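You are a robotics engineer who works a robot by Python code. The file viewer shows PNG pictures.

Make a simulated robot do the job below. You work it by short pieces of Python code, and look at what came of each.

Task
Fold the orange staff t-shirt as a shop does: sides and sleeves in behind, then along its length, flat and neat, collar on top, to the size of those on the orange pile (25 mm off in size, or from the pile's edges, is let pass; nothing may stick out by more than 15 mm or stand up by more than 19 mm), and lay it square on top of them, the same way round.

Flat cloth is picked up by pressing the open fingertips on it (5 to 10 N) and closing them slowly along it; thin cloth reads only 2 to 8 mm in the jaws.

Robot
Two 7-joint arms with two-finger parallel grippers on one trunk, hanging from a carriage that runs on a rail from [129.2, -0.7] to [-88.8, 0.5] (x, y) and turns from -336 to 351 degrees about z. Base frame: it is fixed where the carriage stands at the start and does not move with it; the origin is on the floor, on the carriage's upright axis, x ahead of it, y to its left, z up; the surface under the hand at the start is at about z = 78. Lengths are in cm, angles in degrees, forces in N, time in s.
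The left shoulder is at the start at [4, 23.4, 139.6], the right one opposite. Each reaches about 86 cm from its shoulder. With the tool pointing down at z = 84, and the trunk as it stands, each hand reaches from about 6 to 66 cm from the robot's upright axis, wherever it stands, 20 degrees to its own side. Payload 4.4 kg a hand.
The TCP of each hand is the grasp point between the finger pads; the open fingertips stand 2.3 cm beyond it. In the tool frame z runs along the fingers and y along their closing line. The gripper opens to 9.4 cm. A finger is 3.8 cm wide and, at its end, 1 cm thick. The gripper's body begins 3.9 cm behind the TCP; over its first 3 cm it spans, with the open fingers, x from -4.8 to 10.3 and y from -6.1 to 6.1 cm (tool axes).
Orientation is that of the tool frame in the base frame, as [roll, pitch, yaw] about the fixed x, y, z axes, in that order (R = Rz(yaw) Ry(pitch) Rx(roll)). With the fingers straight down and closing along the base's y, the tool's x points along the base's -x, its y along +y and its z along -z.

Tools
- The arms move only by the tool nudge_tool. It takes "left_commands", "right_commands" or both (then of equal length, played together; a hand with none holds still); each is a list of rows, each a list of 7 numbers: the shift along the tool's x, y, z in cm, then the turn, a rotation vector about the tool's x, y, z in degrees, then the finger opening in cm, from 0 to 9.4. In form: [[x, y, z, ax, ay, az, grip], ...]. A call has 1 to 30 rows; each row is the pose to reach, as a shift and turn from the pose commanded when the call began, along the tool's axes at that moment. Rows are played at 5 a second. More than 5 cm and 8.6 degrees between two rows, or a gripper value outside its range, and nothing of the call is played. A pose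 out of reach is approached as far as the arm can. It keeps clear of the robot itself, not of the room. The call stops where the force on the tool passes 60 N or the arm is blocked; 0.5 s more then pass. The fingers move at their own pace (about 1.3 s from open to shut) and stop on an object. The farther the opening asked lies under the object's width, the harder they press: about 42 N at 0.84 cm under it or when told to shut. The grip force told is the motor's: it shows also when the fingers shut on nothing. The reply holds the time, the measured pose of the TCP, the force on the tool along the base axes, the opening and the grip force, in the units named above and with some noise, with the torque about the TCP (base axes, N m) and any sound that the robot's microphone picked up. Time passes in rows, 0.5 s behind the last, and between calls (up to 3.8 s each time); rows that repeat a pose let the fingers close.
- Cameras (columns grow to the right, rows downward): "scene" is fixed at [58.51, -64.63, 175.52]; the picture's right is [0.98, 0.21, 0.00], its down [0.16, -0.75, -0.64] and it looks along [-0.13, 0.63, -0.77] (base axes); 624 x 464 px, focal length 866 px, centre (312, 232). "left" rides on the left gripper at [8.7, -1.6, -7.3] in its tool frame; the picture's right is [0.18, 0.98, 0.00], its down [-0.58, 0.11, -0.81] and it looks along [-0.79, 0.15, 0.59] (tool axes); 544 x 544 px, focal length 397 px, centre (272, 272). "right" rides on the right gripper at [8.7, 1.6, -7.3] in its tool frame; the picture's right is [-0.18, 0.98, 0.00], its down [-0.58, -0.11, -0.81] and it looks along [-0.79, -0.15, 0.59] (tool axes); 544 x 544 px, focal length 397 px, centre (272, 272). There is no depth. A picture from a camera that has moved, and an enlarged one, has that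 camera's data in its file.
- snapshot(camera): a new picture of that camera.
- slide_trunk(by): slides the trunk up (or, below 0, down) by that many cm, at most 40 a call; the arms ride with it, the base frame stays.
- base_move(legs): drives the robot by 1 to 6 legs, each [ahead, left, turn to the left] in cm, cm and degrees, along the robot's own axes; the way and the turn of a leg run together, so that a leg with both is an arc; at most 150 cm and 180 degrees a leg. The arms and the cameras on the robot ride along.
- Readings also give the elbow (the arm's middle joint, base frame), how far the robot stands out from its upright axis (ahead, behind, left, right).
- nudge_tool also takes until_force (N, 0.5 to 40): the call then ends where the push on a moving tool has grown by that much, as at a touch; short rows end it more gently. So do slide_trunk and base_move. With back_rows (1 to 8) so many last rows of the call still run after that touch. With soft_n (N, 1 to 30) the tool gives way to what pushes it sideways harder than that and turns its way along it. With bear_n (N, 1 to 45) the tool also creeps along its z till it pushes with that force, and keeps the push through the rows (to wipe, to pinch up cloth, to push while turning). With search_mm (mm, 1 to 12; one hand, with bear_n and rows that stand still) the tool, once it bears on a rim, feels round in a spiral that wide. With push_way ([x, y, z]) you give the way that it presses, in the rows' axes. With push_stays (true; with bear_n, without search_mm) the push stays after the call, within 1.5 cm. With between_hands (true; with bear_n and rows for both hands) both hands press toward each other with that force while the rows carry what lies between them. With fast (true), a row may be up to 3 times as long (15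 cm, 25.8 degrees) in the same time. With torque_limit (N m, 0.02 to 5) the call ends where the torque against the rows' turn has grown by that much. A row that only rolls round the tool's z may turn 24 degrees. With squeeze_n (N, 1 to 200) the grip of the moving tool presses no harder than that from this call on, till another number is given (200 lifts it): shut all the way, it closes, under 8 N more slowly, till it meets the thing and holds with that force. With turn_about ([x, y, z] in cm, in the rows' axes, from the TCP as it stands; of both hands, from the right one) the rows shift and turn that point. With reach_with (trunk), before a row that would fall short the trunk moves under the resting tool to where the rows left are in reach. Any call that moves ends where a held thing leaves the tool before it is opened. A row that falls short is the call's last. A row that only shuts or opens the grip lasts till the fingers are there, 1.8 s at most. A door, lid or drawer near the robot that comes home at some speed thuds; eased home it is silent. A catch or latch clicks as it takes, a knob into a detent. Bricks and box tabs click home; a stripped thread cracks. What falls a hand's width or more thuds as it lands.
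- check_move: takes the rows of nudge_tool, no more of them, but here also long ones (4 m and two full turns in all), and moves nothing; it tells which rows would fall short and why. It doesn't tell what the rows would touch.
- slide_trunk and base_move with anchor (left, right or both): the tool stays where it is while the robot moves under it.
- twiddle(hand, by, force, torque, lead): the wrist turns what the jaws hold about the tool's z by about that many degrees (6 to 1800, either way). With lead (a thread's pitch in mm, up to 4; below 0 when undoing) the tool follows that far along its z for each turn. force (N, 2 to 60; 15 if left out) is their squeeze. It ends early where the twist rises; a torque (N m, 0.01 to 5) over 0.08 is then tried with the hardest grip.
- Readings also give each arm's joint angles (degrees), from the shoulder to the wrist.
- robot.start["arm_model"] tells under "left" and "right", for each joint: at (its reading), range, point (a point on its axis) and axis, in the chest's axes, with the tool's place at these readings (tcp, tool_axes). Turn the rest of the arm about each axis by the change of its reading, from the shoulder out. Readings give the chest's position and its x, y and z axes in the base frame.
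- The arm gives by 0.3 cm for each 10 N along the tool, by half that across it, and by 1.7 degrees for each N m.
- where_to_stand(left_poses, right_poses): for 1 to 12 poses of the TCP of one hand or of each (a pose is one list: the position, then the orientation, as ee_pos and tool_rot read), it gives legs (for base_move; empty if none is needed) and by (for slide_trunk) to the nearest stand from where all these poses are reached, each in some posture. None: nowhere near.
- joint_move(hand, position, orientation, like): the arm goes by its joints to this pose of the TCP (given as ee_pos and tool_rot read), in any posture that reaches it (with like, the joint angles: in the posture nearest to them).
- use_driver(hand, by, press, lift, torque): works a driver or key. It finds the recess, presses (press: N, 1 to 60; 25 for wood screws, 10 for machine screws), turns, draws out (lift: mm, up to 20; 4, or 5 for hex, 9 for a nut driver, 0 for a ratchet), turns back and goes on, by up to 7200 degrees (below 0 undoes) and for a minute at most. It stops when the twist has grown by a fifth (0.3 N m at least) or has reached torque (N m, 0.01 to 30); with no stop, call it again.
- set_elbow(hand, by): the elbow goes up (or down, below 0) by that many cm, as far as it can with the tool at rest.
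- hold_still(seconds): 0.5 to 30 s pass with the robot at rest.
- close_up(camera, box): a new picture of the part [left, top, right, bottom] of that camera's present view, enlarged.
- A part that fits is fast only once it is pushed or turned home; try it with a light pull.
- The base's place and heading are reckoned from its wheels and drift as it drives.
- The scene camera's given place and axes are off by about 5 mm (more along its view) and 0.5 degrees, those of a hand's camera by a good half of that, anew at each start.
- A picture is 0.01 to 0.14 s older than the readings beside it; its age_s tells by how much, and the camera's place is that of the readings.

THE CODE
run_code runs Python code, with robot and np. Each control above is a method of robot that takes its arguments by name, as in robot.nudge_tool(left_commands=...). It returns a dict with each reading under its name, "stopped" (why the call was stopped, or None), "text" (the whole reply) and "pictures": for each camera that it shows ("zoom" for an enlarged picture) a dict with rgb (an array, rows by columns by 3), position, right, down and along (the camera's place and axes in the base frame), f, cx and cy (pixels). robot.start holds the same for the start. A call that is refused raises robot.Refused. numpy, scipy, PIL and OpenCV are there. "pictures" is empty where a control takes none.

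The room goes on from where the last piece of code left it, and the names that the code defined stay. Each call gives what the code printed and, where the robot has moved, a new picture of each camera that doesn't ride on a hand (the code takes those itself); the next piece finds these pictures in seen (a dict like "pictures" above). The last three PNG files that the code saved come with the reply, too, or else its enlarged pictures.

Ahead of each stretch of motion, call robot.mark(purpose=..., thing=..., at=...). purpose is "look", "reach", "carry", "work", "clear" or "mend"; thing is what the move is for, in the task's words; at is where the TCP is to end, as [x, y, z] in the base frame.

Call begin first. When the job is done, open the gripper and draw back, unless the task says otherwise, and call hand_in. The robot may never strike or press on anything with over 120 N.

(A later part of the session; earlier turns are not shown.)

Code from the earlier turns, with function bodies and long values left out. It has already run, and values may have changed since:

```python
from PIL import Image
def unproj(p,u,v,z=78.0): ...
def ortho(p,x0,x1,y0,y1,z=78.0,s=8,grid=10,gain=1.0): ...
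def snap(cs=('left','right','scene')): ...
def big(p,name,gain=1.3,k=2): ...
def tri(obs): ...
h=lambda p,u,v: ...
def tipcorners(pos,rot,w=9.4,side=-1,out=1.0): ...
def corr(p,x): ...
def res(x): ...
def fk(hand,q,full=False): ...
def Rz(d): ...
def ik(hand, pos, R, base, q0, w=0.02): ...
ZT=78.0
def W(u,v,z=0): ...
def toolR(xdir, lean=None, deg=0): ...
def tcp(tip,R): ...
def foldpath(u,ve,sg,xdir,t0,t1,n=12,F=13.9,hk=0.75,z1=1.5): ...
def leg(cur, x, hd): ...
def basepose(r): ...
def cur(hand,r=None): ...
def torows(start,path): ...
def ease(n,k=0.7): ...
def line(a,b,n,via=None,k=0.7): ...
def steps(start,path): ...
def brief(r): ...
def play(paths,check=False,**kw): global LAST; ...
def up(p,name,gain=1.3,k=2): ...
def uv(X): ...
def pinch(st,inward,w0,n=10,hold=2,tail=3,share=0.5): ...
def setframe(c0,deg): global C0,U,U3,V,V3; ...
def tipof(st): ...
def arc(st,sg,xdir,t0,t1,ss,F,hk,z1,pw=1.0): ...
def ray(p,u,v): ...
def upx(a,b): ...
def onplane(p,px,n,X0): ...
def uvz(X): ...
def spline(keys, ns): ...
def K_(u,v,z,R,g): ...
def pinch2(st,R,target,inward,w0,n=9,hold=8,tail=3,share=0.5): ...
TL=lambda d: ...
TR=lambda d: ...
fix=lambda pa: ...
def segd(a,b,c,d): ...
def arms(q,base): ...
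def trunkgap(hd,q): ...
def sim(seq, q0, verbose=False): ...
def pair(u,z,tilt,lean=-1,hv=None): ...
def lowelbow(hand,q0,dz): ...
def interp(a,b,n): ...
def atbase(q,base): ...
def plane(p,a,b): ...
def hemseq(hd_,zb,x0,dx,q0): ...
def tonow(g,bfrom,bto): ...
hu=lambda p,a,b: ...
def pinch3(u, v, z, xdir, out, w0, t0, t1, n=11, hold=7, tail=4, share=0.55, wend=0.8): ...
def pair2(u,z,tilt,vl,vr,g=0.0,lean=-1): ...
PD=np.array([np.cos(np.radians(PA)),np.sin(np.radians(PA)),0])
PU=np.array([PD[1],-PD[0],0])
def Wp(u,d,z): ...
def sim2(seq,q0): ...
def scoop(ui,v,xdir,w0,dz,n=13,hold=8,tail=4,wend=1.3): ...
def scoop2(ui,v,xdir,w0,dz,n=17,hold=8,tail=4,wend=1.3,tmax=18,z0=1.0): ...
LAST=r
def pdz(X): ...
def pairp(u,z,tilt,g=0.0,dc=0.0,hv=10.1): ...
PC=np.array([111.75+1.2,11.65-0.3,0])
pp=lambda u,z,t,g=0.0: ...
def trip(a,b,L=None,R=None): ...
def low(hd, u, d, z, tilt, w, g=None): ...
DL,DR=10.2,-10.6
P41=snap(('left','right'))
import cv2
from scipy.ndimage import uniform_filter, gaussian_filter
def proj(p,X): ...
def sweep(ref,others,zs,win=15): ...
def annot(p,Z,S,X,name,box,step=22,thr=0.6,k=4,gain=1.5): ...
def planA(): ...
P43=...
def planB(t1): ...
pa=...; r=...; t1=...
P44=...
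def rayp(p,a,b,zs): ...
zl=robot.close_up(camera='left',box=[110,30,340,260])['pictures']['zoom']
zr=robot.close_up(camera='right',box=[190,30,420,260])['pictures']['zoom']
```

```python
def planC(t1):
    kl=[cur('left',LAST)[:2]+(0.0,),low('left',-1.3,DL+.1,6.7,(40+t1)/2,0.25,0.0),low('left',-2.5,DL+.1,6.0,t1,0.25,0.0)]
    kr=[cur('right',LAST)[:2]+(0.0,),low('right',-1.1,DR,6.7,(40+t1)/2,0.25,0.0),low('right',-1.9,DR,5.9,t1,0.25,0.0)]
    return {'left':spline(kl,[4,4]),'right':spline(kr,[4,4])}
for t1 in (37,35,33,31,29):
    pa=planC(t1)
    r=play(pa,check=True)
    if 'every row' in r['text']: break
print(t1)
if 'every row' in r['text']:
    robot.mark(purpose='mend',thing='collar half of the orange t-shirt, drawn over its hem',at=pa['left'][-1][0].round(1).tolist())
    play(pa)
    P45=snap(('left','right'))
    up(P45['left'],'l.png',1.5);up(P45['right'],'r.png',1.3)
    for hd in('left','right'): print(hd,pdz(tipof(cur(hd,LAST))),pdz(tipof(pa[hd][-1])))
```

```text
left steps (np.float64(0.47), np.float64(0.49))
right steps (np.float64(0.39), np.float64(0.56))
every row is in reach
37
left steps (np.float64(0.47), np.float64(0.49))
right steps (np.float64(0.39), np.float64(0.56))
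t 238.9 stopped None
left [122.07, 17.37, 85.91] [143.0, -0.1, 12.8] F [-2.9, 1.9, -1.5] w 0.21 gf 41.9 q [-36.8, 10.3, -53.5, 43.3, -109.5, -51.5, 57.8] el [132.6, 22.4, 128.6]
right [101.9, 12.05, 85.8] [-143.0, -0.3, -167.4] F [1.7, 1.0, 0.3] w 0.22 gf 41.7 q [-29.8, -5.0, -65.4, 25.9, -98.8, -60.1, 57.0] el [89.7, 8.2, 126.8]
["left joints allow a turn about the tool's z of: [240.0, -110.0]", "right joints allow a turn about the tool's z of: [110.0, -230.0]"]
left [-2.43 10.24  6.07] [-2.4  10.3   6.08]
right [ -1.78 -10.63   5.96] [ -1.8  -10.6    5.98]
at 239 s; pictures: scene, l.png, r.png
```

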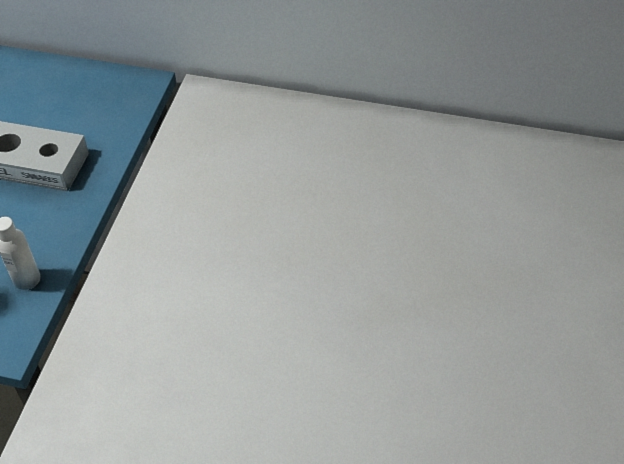

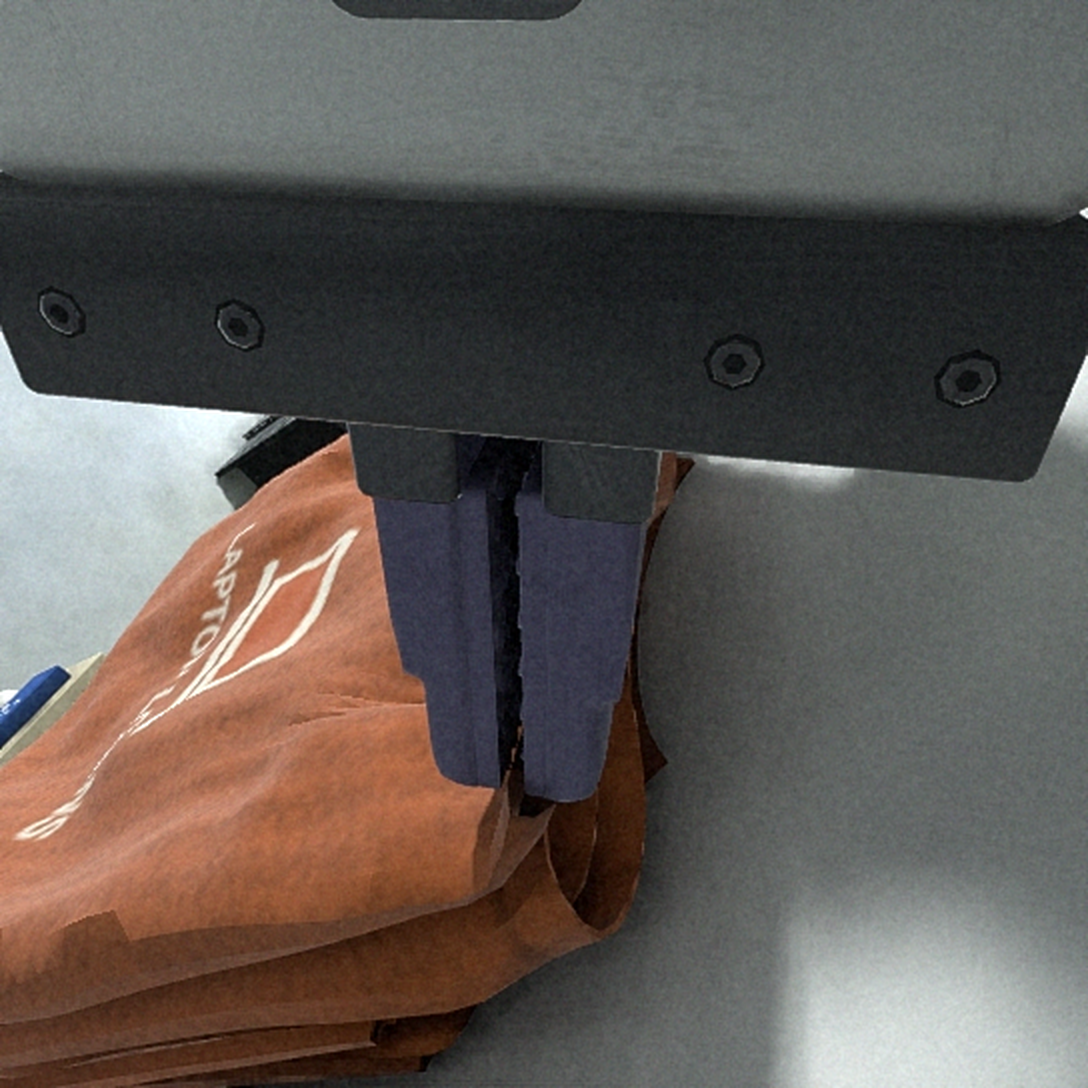

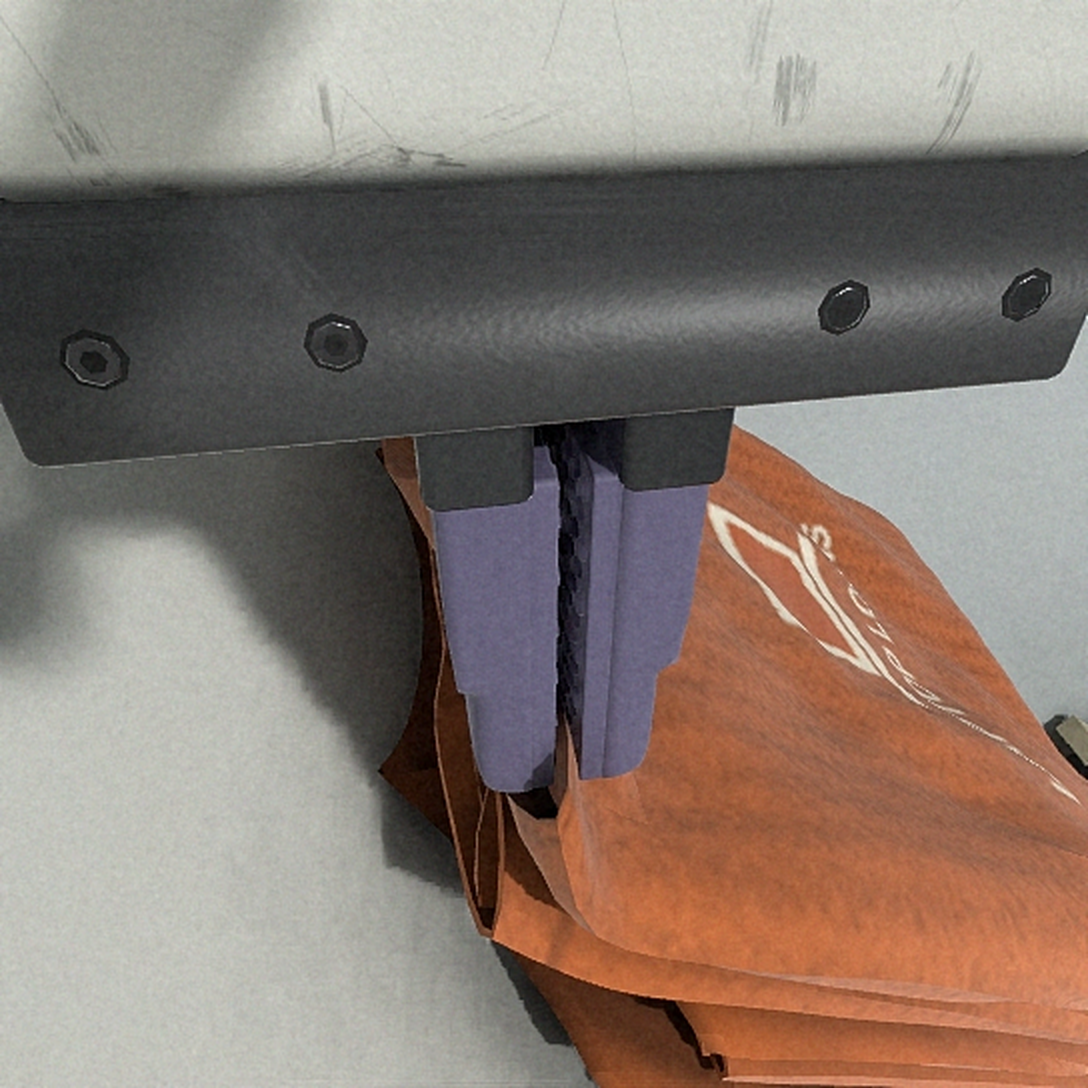

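```python
print('R hem corner',rayp(P45['right'],487,937,[3.3,3.8,4.3]),(lambda t:(pdz(t[0]),t[1]))(tri([hu(P45['right'],487,937),hu(P44['right'],412,905)])))
print('R hem low edge',rayp(P45['right'],437,730,[3.0,3.5,4]))
print('R shoulder corner',rayp(P45['right'],520,820,[5,5.5,6]))
print('R pile tip',(lambda t:(pdz(t[0]),t[1]))(tri([hu(P45['right'],379,771),hu(P43['right'],103,655),hu(P41['right'],173,800)])))
print('L hem corner',rayp(P45['left'],605,932,[3.3,3.8,4.3,4.8]),(lambda t:(pdz(t[0]),t[1]))(tri([hu(P45['left'],605,932),hu(P44['left'],728,890)])))
print('L hem low edge',rayp(P45['left'],645,830,[3.0,3.5,4]))
print('L shoulder corner',rayp(P45['left'],550,808,[5,5.5,6]))
print('L pile tip',(lambda t:(pdz(t[0]),t[1]))(tri([hu(P45['left'],667,764),hu(P44['left'],762,722),hu(P43['left'],961,568),hu(P41['left'],919,791)])))
zl=robot.close_up(camera='left',box=[150,10,420,280])['pictures']['zoom']
zr=robot.close_up(camera='right',box=[130,10,400,280])['pictures']['zoom']
up(zl,'l.png',1.7);up(zr,'r.png',1.5)
```

```text
R hem corner [[-1.49, -13.19, 3.3], [-1.88, -13.52, 3.8], [-2.28, -13.84, 4.3]] (array([ -2.47, -14.  ,   4.62]), [0.06, 0.06])
R hem low edge [[-1.79, -9.0, 3.0], [-2.16, -9.53, 3.5], [-2.52, -10.06, 4.0]]
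R shoulder corner [[-1.93, -12.37, 5.0], [-2.38, -12.82, 5.5], [-2.84, -13.27, 6.0]]
R pile tip (array([-1.35, -7.75,  0.12]), [0.02, 0.02, 0.03])
L hem corner [[-2.11, 12.67, 3.3], [-2.5, 13.01, 3.8], [-2.89, 13.34, 4.3], [-3.28, 13.68, 4.8]] (array([-1.58, 12.2 ,  2.64]), [0.02, 0.02])
L hem low edge [[-2.46, 10.76, 3.0], [-2.82, 11.19, 3.5], [-3.18, 11.62, 4.0]]
L shoulder corner [[-2.07, 11.58, 5.0], [-2.55, 12.07, 5.5], [-3.03, 12.55, 6.0]]
L pile tip (array([-0.9 ,  6.8 ,  0.85]), [0.45, 0.39, 1.06, 0.27])
at 240 s; pictures: l.png, r.png
```

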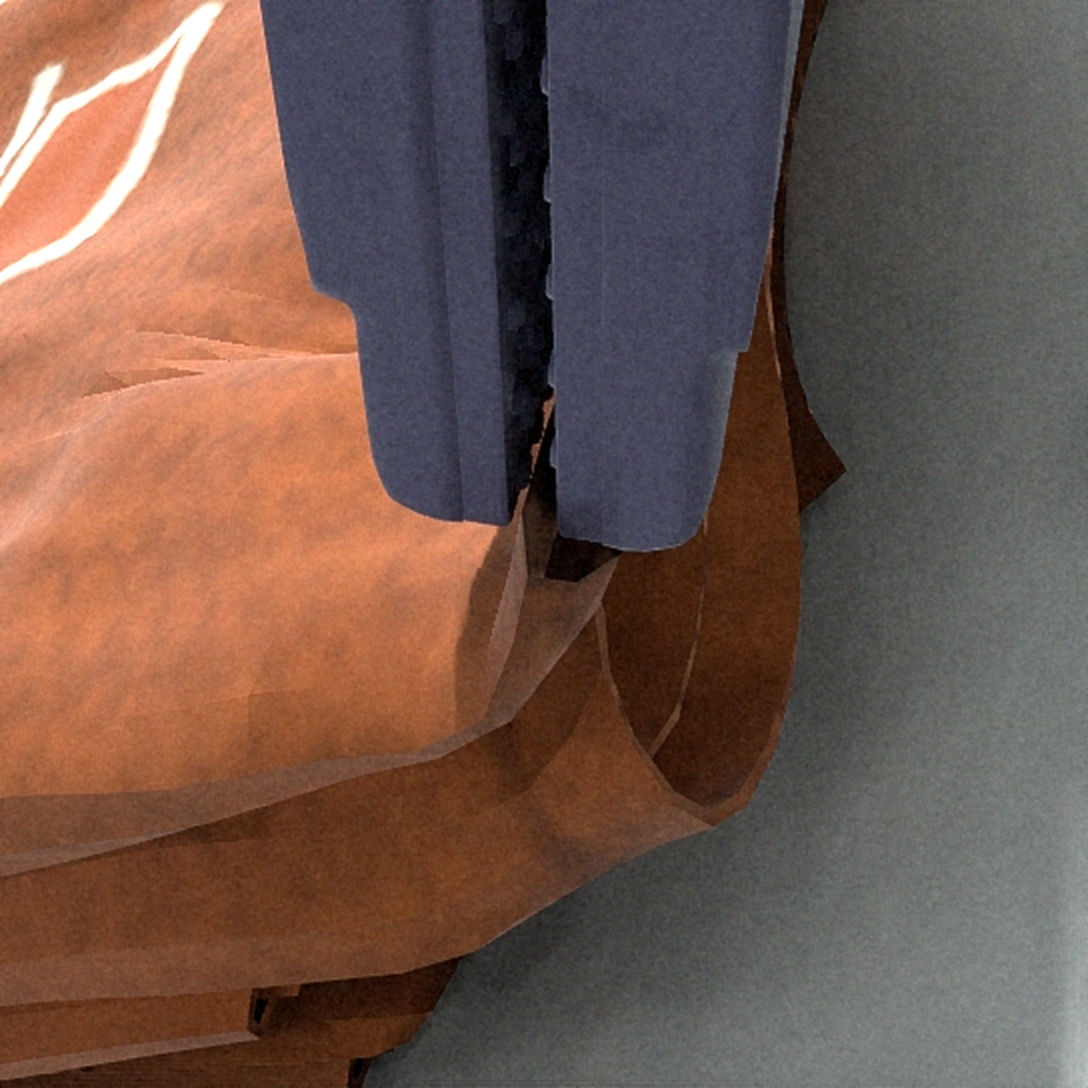

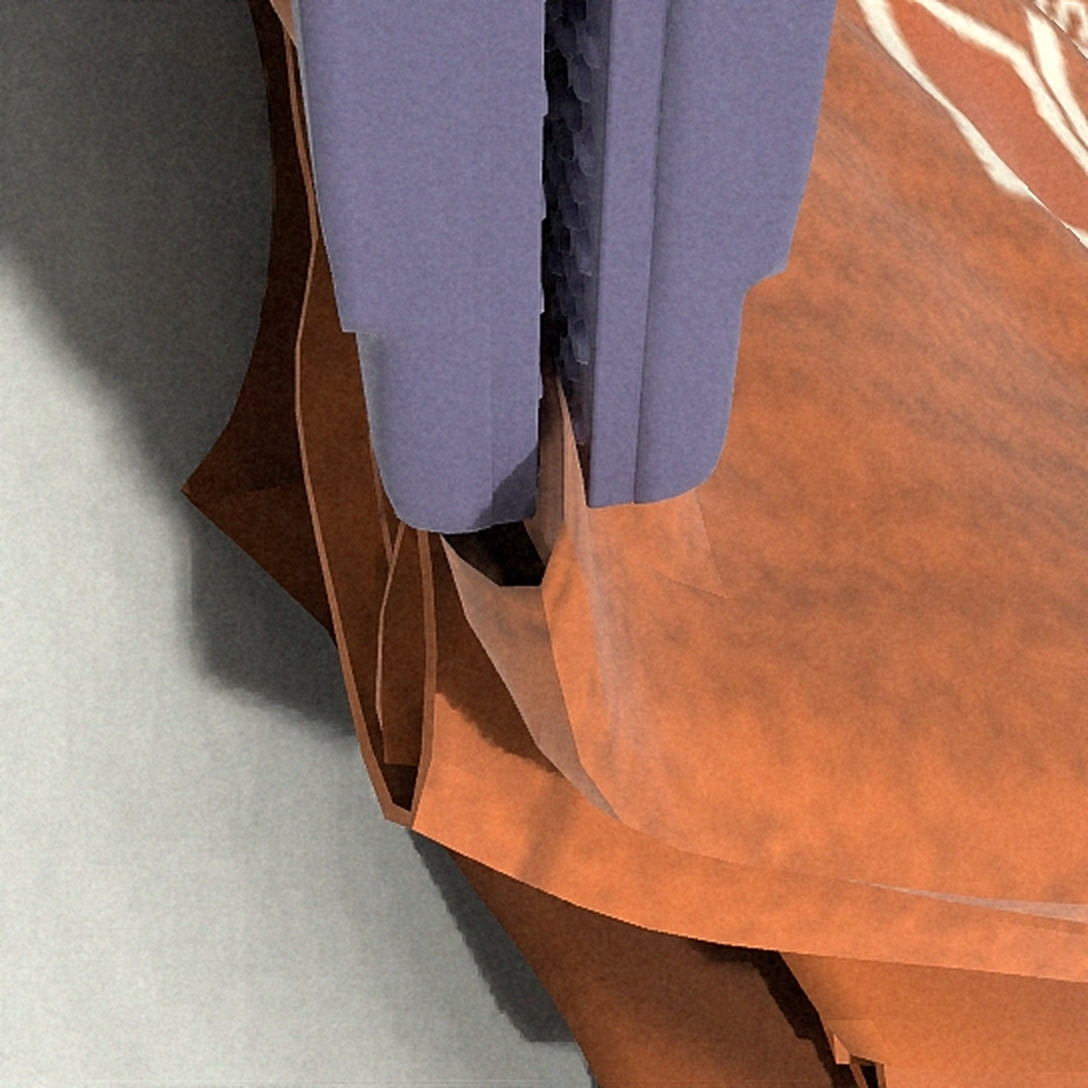

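```python
def hi(hd,u,d,z,tilt,w,g=None):
    t=np.radians(tilt);return low(hd,u-w*np.cos(t),d,z-w*np.sin(t),tilt,w,g)
def planD(t1,t2):
    out={}
    for hd,u0,d0,sg in(('left',-2.3,DL+.1,1),('right',-1.7,DR,-1)):
        a=[hi(hd,u0,d0,6.1,37,0.25,1.5),hi(hd,u0,d0,6.05,36,0.7,1.5),hi(hd,u0,d0,6.0,35,1.3,1.5),hi(hd,u0-.1,d0,5.9,34,1.5,1.5)]
        k=[a[-1],hi(hd,u0-1.6,d0+sg*.4,5.6,t1,1.5),hi(hd,u0-3.6,d0+sg*1.2,5.6,t2,1.5),hi(hd,u0-4.2,d0+sg*1.6,9.0,t2-6,1.5),hi(hd,0.0,sg*12.0,16.0,8,2.5)]
        out[hd]=a+spline(k,[4,4,4,7])
    return out
for t1,t2 in ((31,26),(29,23),(27,20),(25,16)):
    pa=planD(t1,t2)
    r=play(pa,check=True)
    if 'every row' in r['text']: break
print(t1,t2)
if 'every row' in r['text']:
    robot.mark(purpose='clear',thing='shoulders of the orange t-shirt',at=pa['left'][-1][0].round(1).tolist())
    play(pa)
    P46=snap(('left','right'))
    up(P46['left'],'l.png',1.4);up(P46['right'],'r.png',1.2)
```

```text
left steps (np.float64(1.88), np.float64(2.28))
right steps (np.float64(1.8), np.float64(2.28))
every row is in reach
31 26
left steps (np.float64(1.88), np.float64(2.28))
right steps (np.float64(1.8), np.float64(2.28))
t 244.7 stopped None
left [124.28, 15.6, 96.11] [171.8, 0.2, 13.2] F [0.2, 0.2, -0.6] w 2.41 gf 0.1 q [-55.0, 23.8, -38.1, 96.9, -38.6, -40.3, -21.3] el [140.0, 30.8, 137.5]
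right [100.87, 10.14, 96.15] [-172.0, 0.3, -166.8] F [0.7, 0.5, 0.1] w 2.63 gf 0.2 q [-48.4, 13.2, -49.8, 90.5, -45.5, -50.8, -15.7] el [75.6, 14.1, 133.6]
["left joints allow a turn about the tool's z of: [220.0, -150.0]", "right joints allow a turn about the tool's z of: [110.0, -230.0]"]
at 245 s; pictures: scene, l.png, r.png
```

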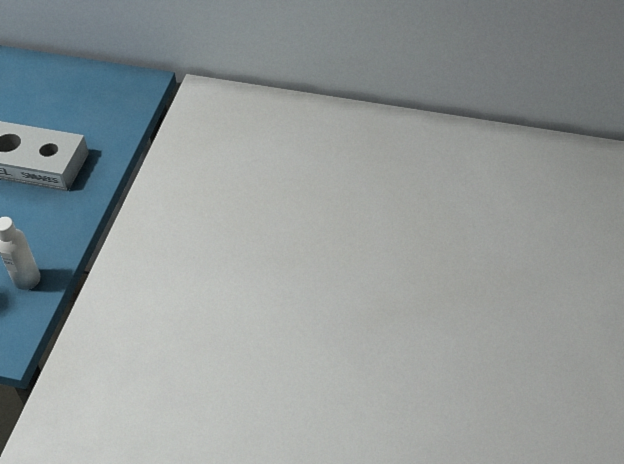

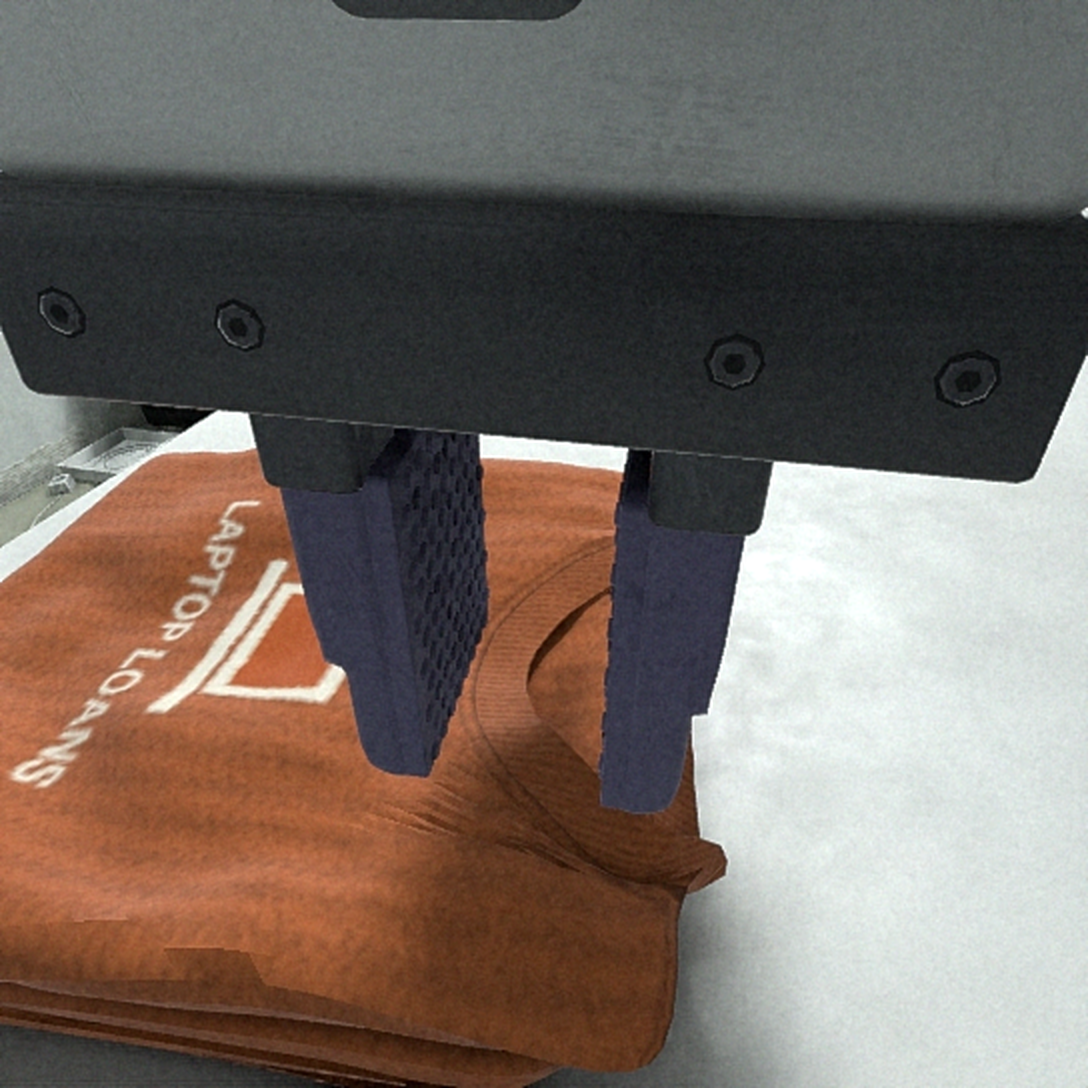

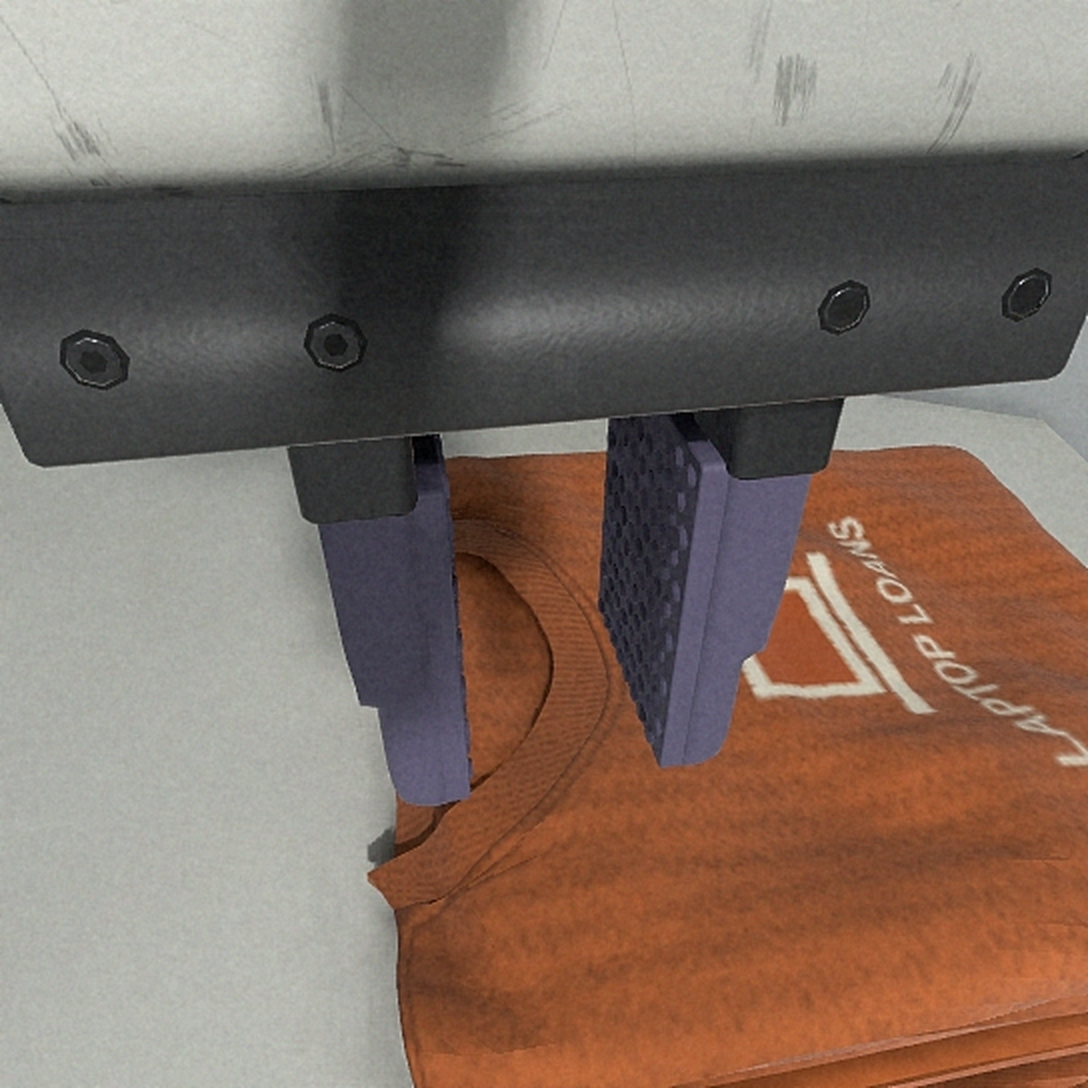

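```python
def both(u,z,tilt,g,hv=12.0,dc=-0.2): return pairp(u,z,tilt,g,dc,hv)
g1=both(13,16.5,0,5.0);g2=both(29,16.0,-8,7.0)
pa={hd:line(cur(hd,LAST),g1[hd],8) for hd in('left','right')}
pall={hd:pa[hd]+line(g1[hd],g2[hd],9) for hd in pa}
r=play(pall,check=True)
if 'every row' in r['text']:
    robot.mark(purpose='reach',thing='folded end of the orange t-shirt',at=g2['left'][0].round(1).tolist())
    play(pa)
    P47=snap(('left','right'))
    play({hd:line(cur(hd,LAST),g2[hd],9) for hd in pa})
    P48=snap(('left','right'))
    up(P48['left'],'l.png',1.3);up(P48['right'],'r.png',1.2)
    a=np.hstack([P47['left']['rgb'][::-1,::-1],P47['right']['rgb'][::-1,::-1]]);Image.fromarray(np.clip(a*1.25,0,255).astype('u1')).resize((1632,816),Image.LANCZOS).save('a.png')
```

```text
left steps (np.float64(2.53), np.float64(1.41))
right steps (np.float64(2.53), np.float64(1.37))
every row is in reach
left steps (np.float64(2.5), np.float64(1.41))
right steps (np.float64(2.5), np.float64(1.37))
t 246.8 stopped None
left [127.34, 1.36, 96.73] [-179.8, -0.1, 12.8] F [0.3, -0.1, 0.7] w 4.84 gf 0.1 q [-36.8, 27.6, -40.7, 106.4, -7.1, -62.3, -40.2] el [144.09, 22.9, 130.9]
right [104.0, -4.03, 96.73] [-180.0, 0.1, -167.1] F [1.2, 1.3, 0.4] w 4.85 gf 0.1 q [-34.1, 13.7, -46.6, 100.4, -17.0, -68.0, -36.6] el [77.0, 6.8, 127.9]
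["left joints allow a turn about the tool's z of: [220.0, -110.0]", "right joints allow a turn about the tool's z of: [80.0, -220.0]"]
left steps (np.float64(2.53), np.float64(1.21))
right steps (np.float64(2.53), np.float64(1.24))
t 249.1 stopped None
left [131.05, -14.55, 96.33] [-172.0, -0.2, 13.1] F [0.9, -0.8, 0.0] w 6.84 gf 0.2 q [-14.8, 22.9, -37.5, 98.5, 13.6, -79.2, -52.0] el [144.3, 10.6, 124.9]
right [107.62, -19.94, 96.24] [171.8, -0.1, -167.0] F [-0.8, 2.7, 2.0] w 6.99 gf 0.1 q [-13.8, 8.8, -39.9, 92.8, 3.1, -82.9, -49.0] el [82.8, -4.5, 122.8]
["left joints allow a turn about the tool's z of: [200.0, -120.0]", "right joints allow a turn about the tool's z of: [70.0, -200.0]"]
at 249 s; pictures: scene, l.png, r.png, a.png
```

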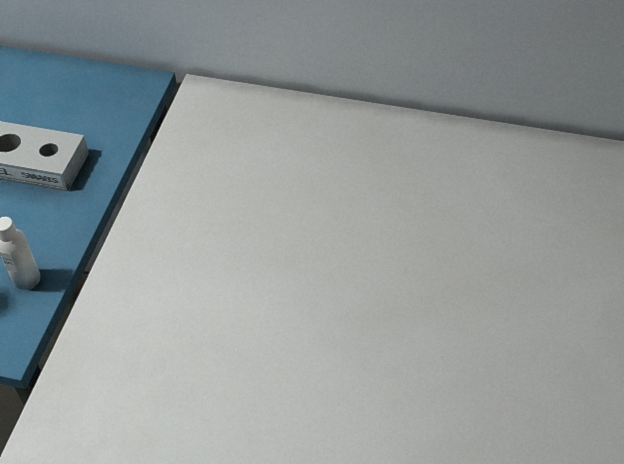

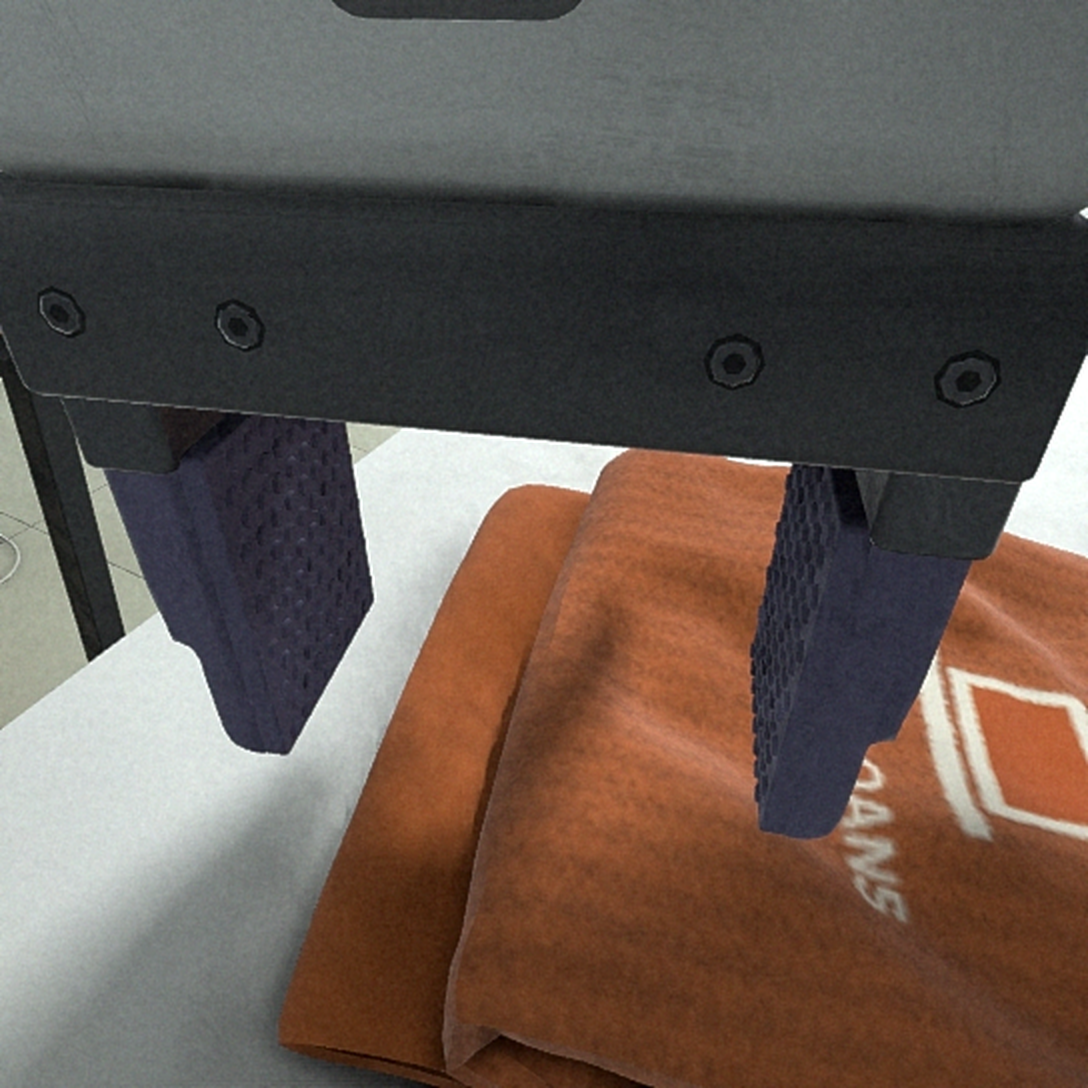

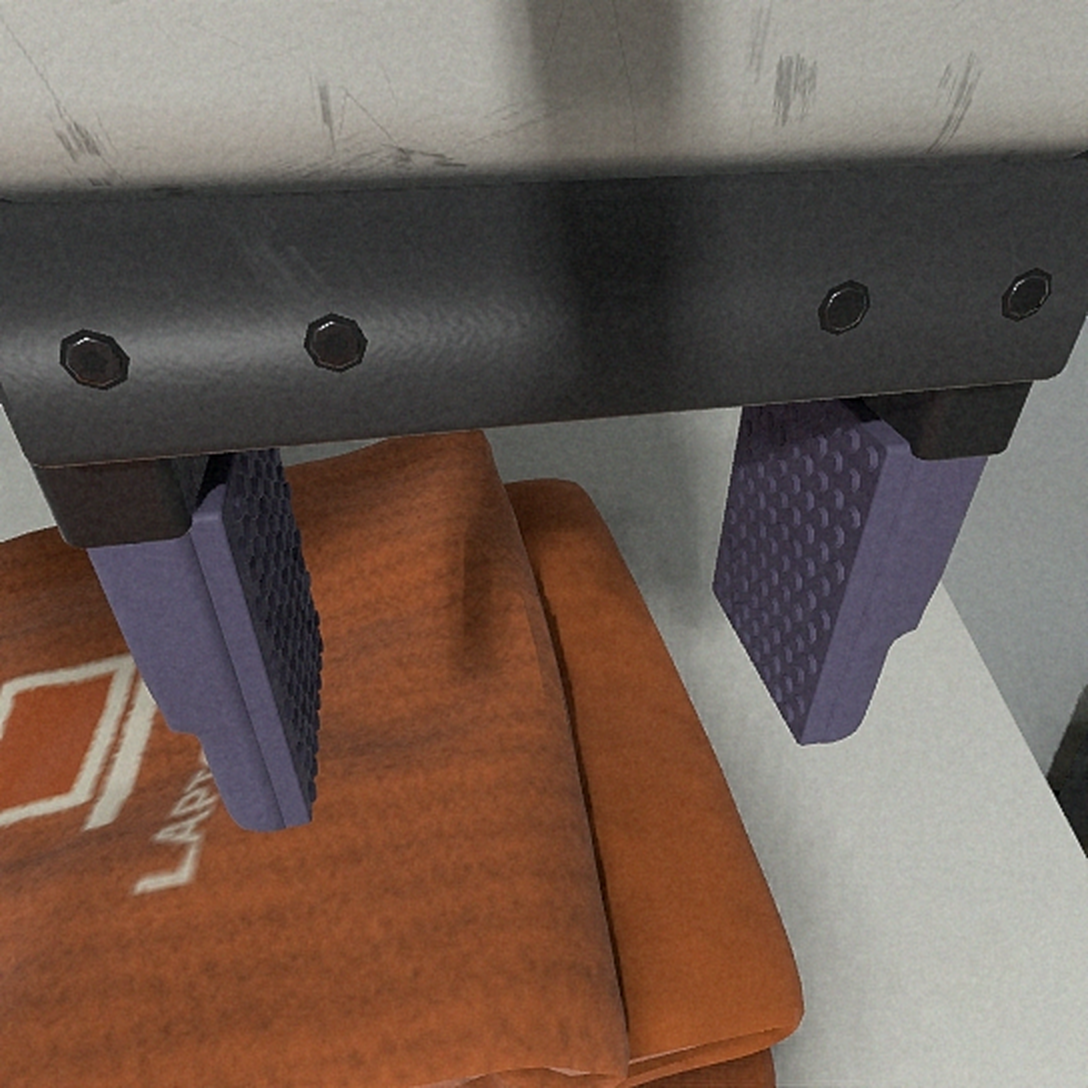

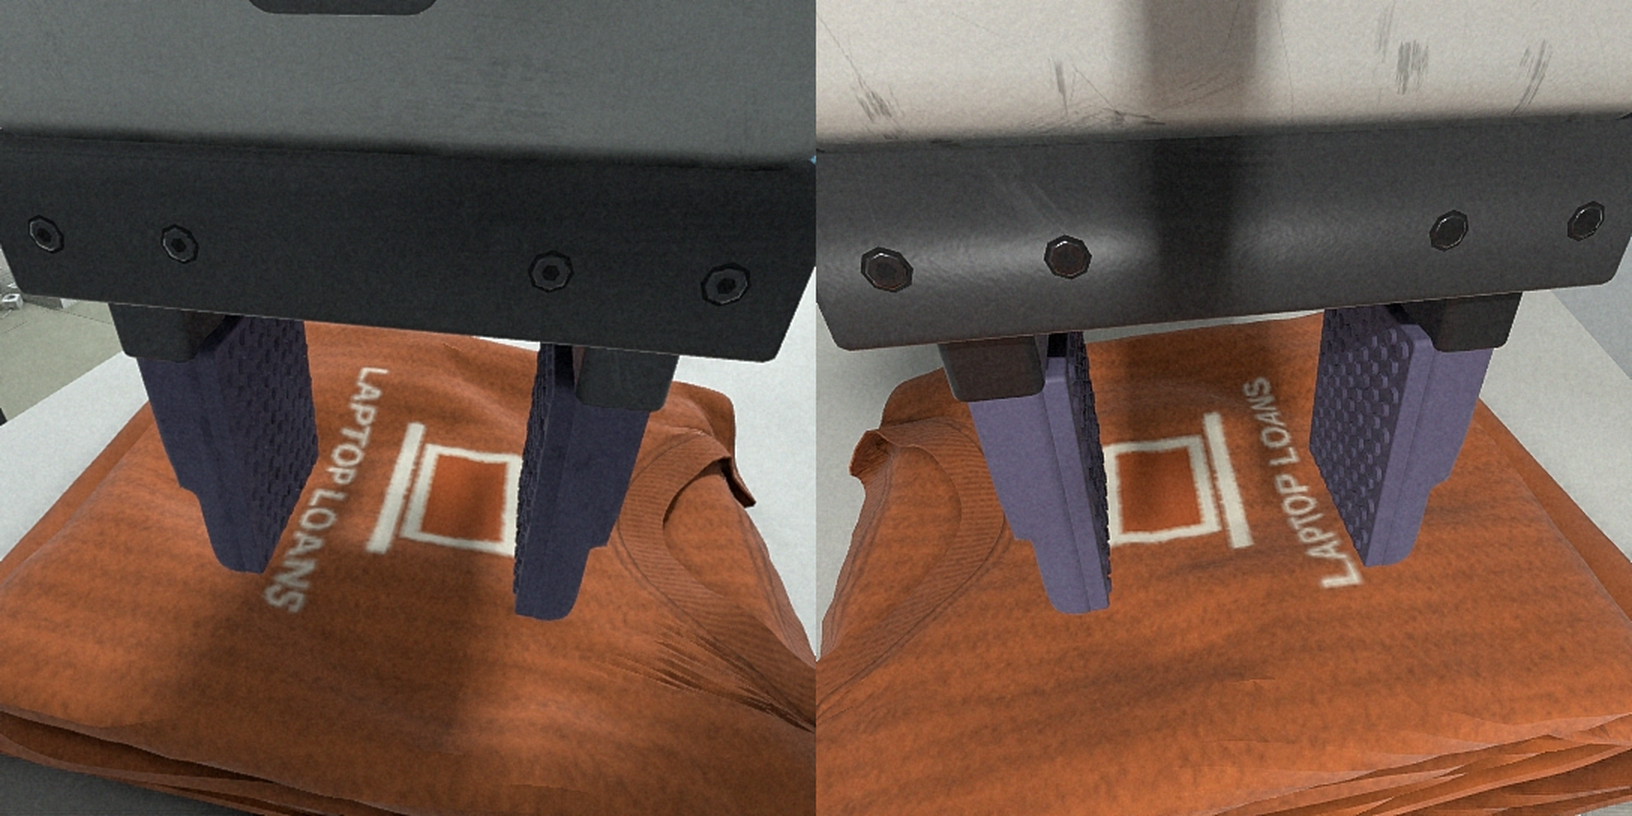

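```python
from scipy.ndimage import binary_dilation, binary_fill_holes, median_filter, binary_opening, label
def gmask(p):
    # true where the gripper hides the view
    a=p['rgb'].astype(float);a=np.stack([gaussian_filter(a[...,i],1.0) for i in range(3)],-1)
    r,g,b=a[...,0],a[...,1],a[...,2]
    fin=(b>1.08*g)&(b>1.05*r)
    dark=(r<1.25*b)&(a.max(-1)<62)
    m=fin|dark
    m[345:]=True
    m=binary_opening(m,iterations=2)
    lb,n=label(m);m=(lb==lb[540,272])
    return binary_dilation(binary_fill_holes(m),iterations=3)
def hmap(views,us,ds,zs,win=13,res=0.1):
    U,D=np.meshgrid(us,ds,indexing='ij')
    B0=PC+U[...,None]*PU+D[...,None]*PD
    G=[np.log(p['rgb'][...,0].astype(np.float32)+8) for p in views];M=[(~gmask(p)).astype(np.float32) for p in views]
    S=[]
    for z in zs:
        X=B0+np.array([0,0,ZT+z]);F=[];V=[]
        for p,g,m in zip(views,G,M):
            a,b=proj(p,X);a=(a-.5).astype(np.float32);b=(b-.5).astype(np.float32)
            w=cv2.remap(g,a,b,cv2.INTER_LINEAR,borderMode=cv2.BORDER_REPLICATE);v=cv2.remap(m,a,b,cv2.INTER_NEAREST,borderValue=0)
            f=cv2.GaussianBlur(w,(0,0),1.0)-cv2.GaussianBlur(w,(0,0),3.5);f=np.tanh(f/0.03)
            F.append(f);V.append(cv2.blur(v,(win,win))>0.97)
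        N=[cv2.blur(f*f,(win,win)) for f in F];s=0;n=0
        for i in range(len(F)):
            for j in range(i):
                c=cv2.blur(F[i]*F[j],(win,win))/np.sqrt(N[i]*N[j]+1e-9);v=V[i]&V[j];s=s+c*v;n=n+v
        S.append(s/(n+0.7))
    S=np.array(S);S=np.array([cv2.GaussianBlur(s.astype(np.float32),(0,0),3) for s in S])
    k=S.argmax(0);return np.array(zs)[k],S.max(0)
def orth(views,us,ds,Z):
    U,D=np.meshgrid(us,ds,indexing='ij');X=PC+U[...,None]*PU+D[...,None]*PD;X[...,2]=ZT+Z
    acc=0;wt=0
    for p in views:
        a,b=proj(p,X);a=(a-.5).astype(np.float32);b=(b-.5).astype(np.float32)
        w=cv2.remap(p['rgb'],a,b,cv2.INTER_LINEAR).astype(float);v=cv2.remap((~gmask(p)).astype(np.float32),a,b,cv2.INTER_NEAREST,borderValue=0)
        dd=np.linalg.norm(X-np.array(p['position']),axis=-1);v=v*(25/dd)**8
        acc=acc+w*v[...,None];wt=wt+v
    return np.clip(acc/np.maximum(wt,1e-9)[...,None]*1.3,0,255).astype('u1')
def showmap(views,us,ds,Z,S,name,k=2.4,thr=0.2):
    from PIL import ImageDraw
    im=Image.fromarray(orth(views,us,ds,median_filter(Z,9))).resize((int(len(ds)*k),int(len(us)*k)),Image.LANCZOS);dr=ImageDraw.Draw(im)
    for i,u_ in enumerate(us):
        if abs(u_/2-round(u_/2))>0.01: continue
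        dr.text((0,i*k-5),'%d'%round(u_),fill=(0,0,255))
        for j,d in enumerate(ds):
            if abs(d/2-round(d/2))>0.01: continue
            if i<15: dr.text((j*k-5,0),'%d'%round(d),fill=(0,0,255))
            dr.ellipse([j*k-1,i*k-1,j*k+1,i*k+1],fill=(0,255,0))
            if S[i,j]>thr: dr.text((j*k+3,i*k-5),'%.1f'%Z[i,j],fill=(255,255,255) if Z[i,j]>0.6 else (0,0,0))
    im.save(name)
views=[P[h] for P in(P46,P47,P48) for h in('left','right')]
us=np.arange(-9,38,0.1);ds=np.arange(-17,17,0.1)
Z,S=hmap(views,us,ds,np.arange(0,9.01,0.1))
showmap(views,us,ds,Z,S,'a.png')
```

```text
at 249 s; pictures: a.png
```

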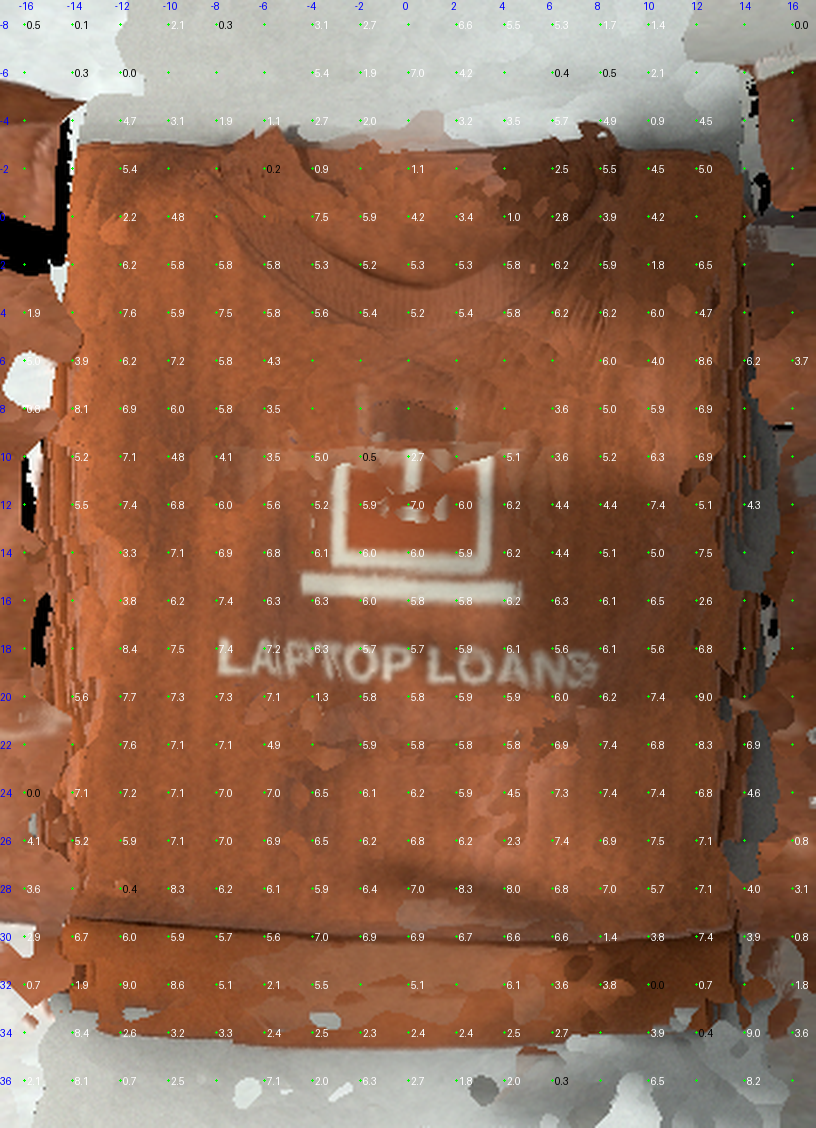

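```python
def hires(cam):
    # 3x tiles over the part of the view that the gripper leaves free
    base=robot.snapshot(camera=cam)['pictures'][cam]
    out=np.zeros((1088,1632,3),'u1');T=544/3
    acc=np.zeros((1088,1632,3));wt=np.zeros((1088,1632))
    vv,uu=np.mgrid[0:1088,0:1632].astype(np.float32)
    f=base['f']*3;cx=base['cx']*3;cy=base['cy']*3
    D=np.array(base['along'])+((uu+.5-cx)/f)[...,None]*np.array(base['right'])+((vv+.5-cy)/f)[...,None]*np.array(base['down'])
    for y0 in(0,170):
        for x0 in(0,179,358):
            z=robot.close_up(camera=cam,box=[x0,y0,x0+186,y0+186])['pictures']['zoom']
            zc=D@np.array(z['along']);a=z['cx']+z['f']*(D@np.array(z['right']))/zc-.5;b=z['cy']+z['f']*(D@np.array(z['down']))/zc-.5
            h,w=z['rgb'].shape[:2]
            v=np.clip(np.minimum(np.minimum(a+1,w-a),np.minimum(b+1,h-b)),0,8)
            acc+=cv2.remap(z['rgb'],a.astype(np.float32),b.astype(np.float32),cv2.INTER_LINEAR,borderMode=cv2.BORDER_REPLICATE)*v[...,None];wt+=v
    p=dict(base);p.update(rgb=(acc/np.maximum(wt,1e-6)[...,None]).astype('u1'),f=f,cx=cx,cy=cy)
    p['mask']=cv2.resize(gmask(base).astype('u1'),(1632,1632),interpolation=cv2.INTER_NEAREST)[:1088]>0
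    p['base']=base
    return p
H48={h:hires(h) for h in('left','right')}
for h,n in(('left','l.png'),('right','r.png')):
    Image.fromarray(np.clip(H48[h]['rgb'][::-1,::-1]*1.3,0,255).astype('u1')).save(n)
print(LAST['time'],robot.snapshot(camera='left')['text'][:200])
```

```text
249.1 taken
at 249 s; pictures: l.png, r.png
```

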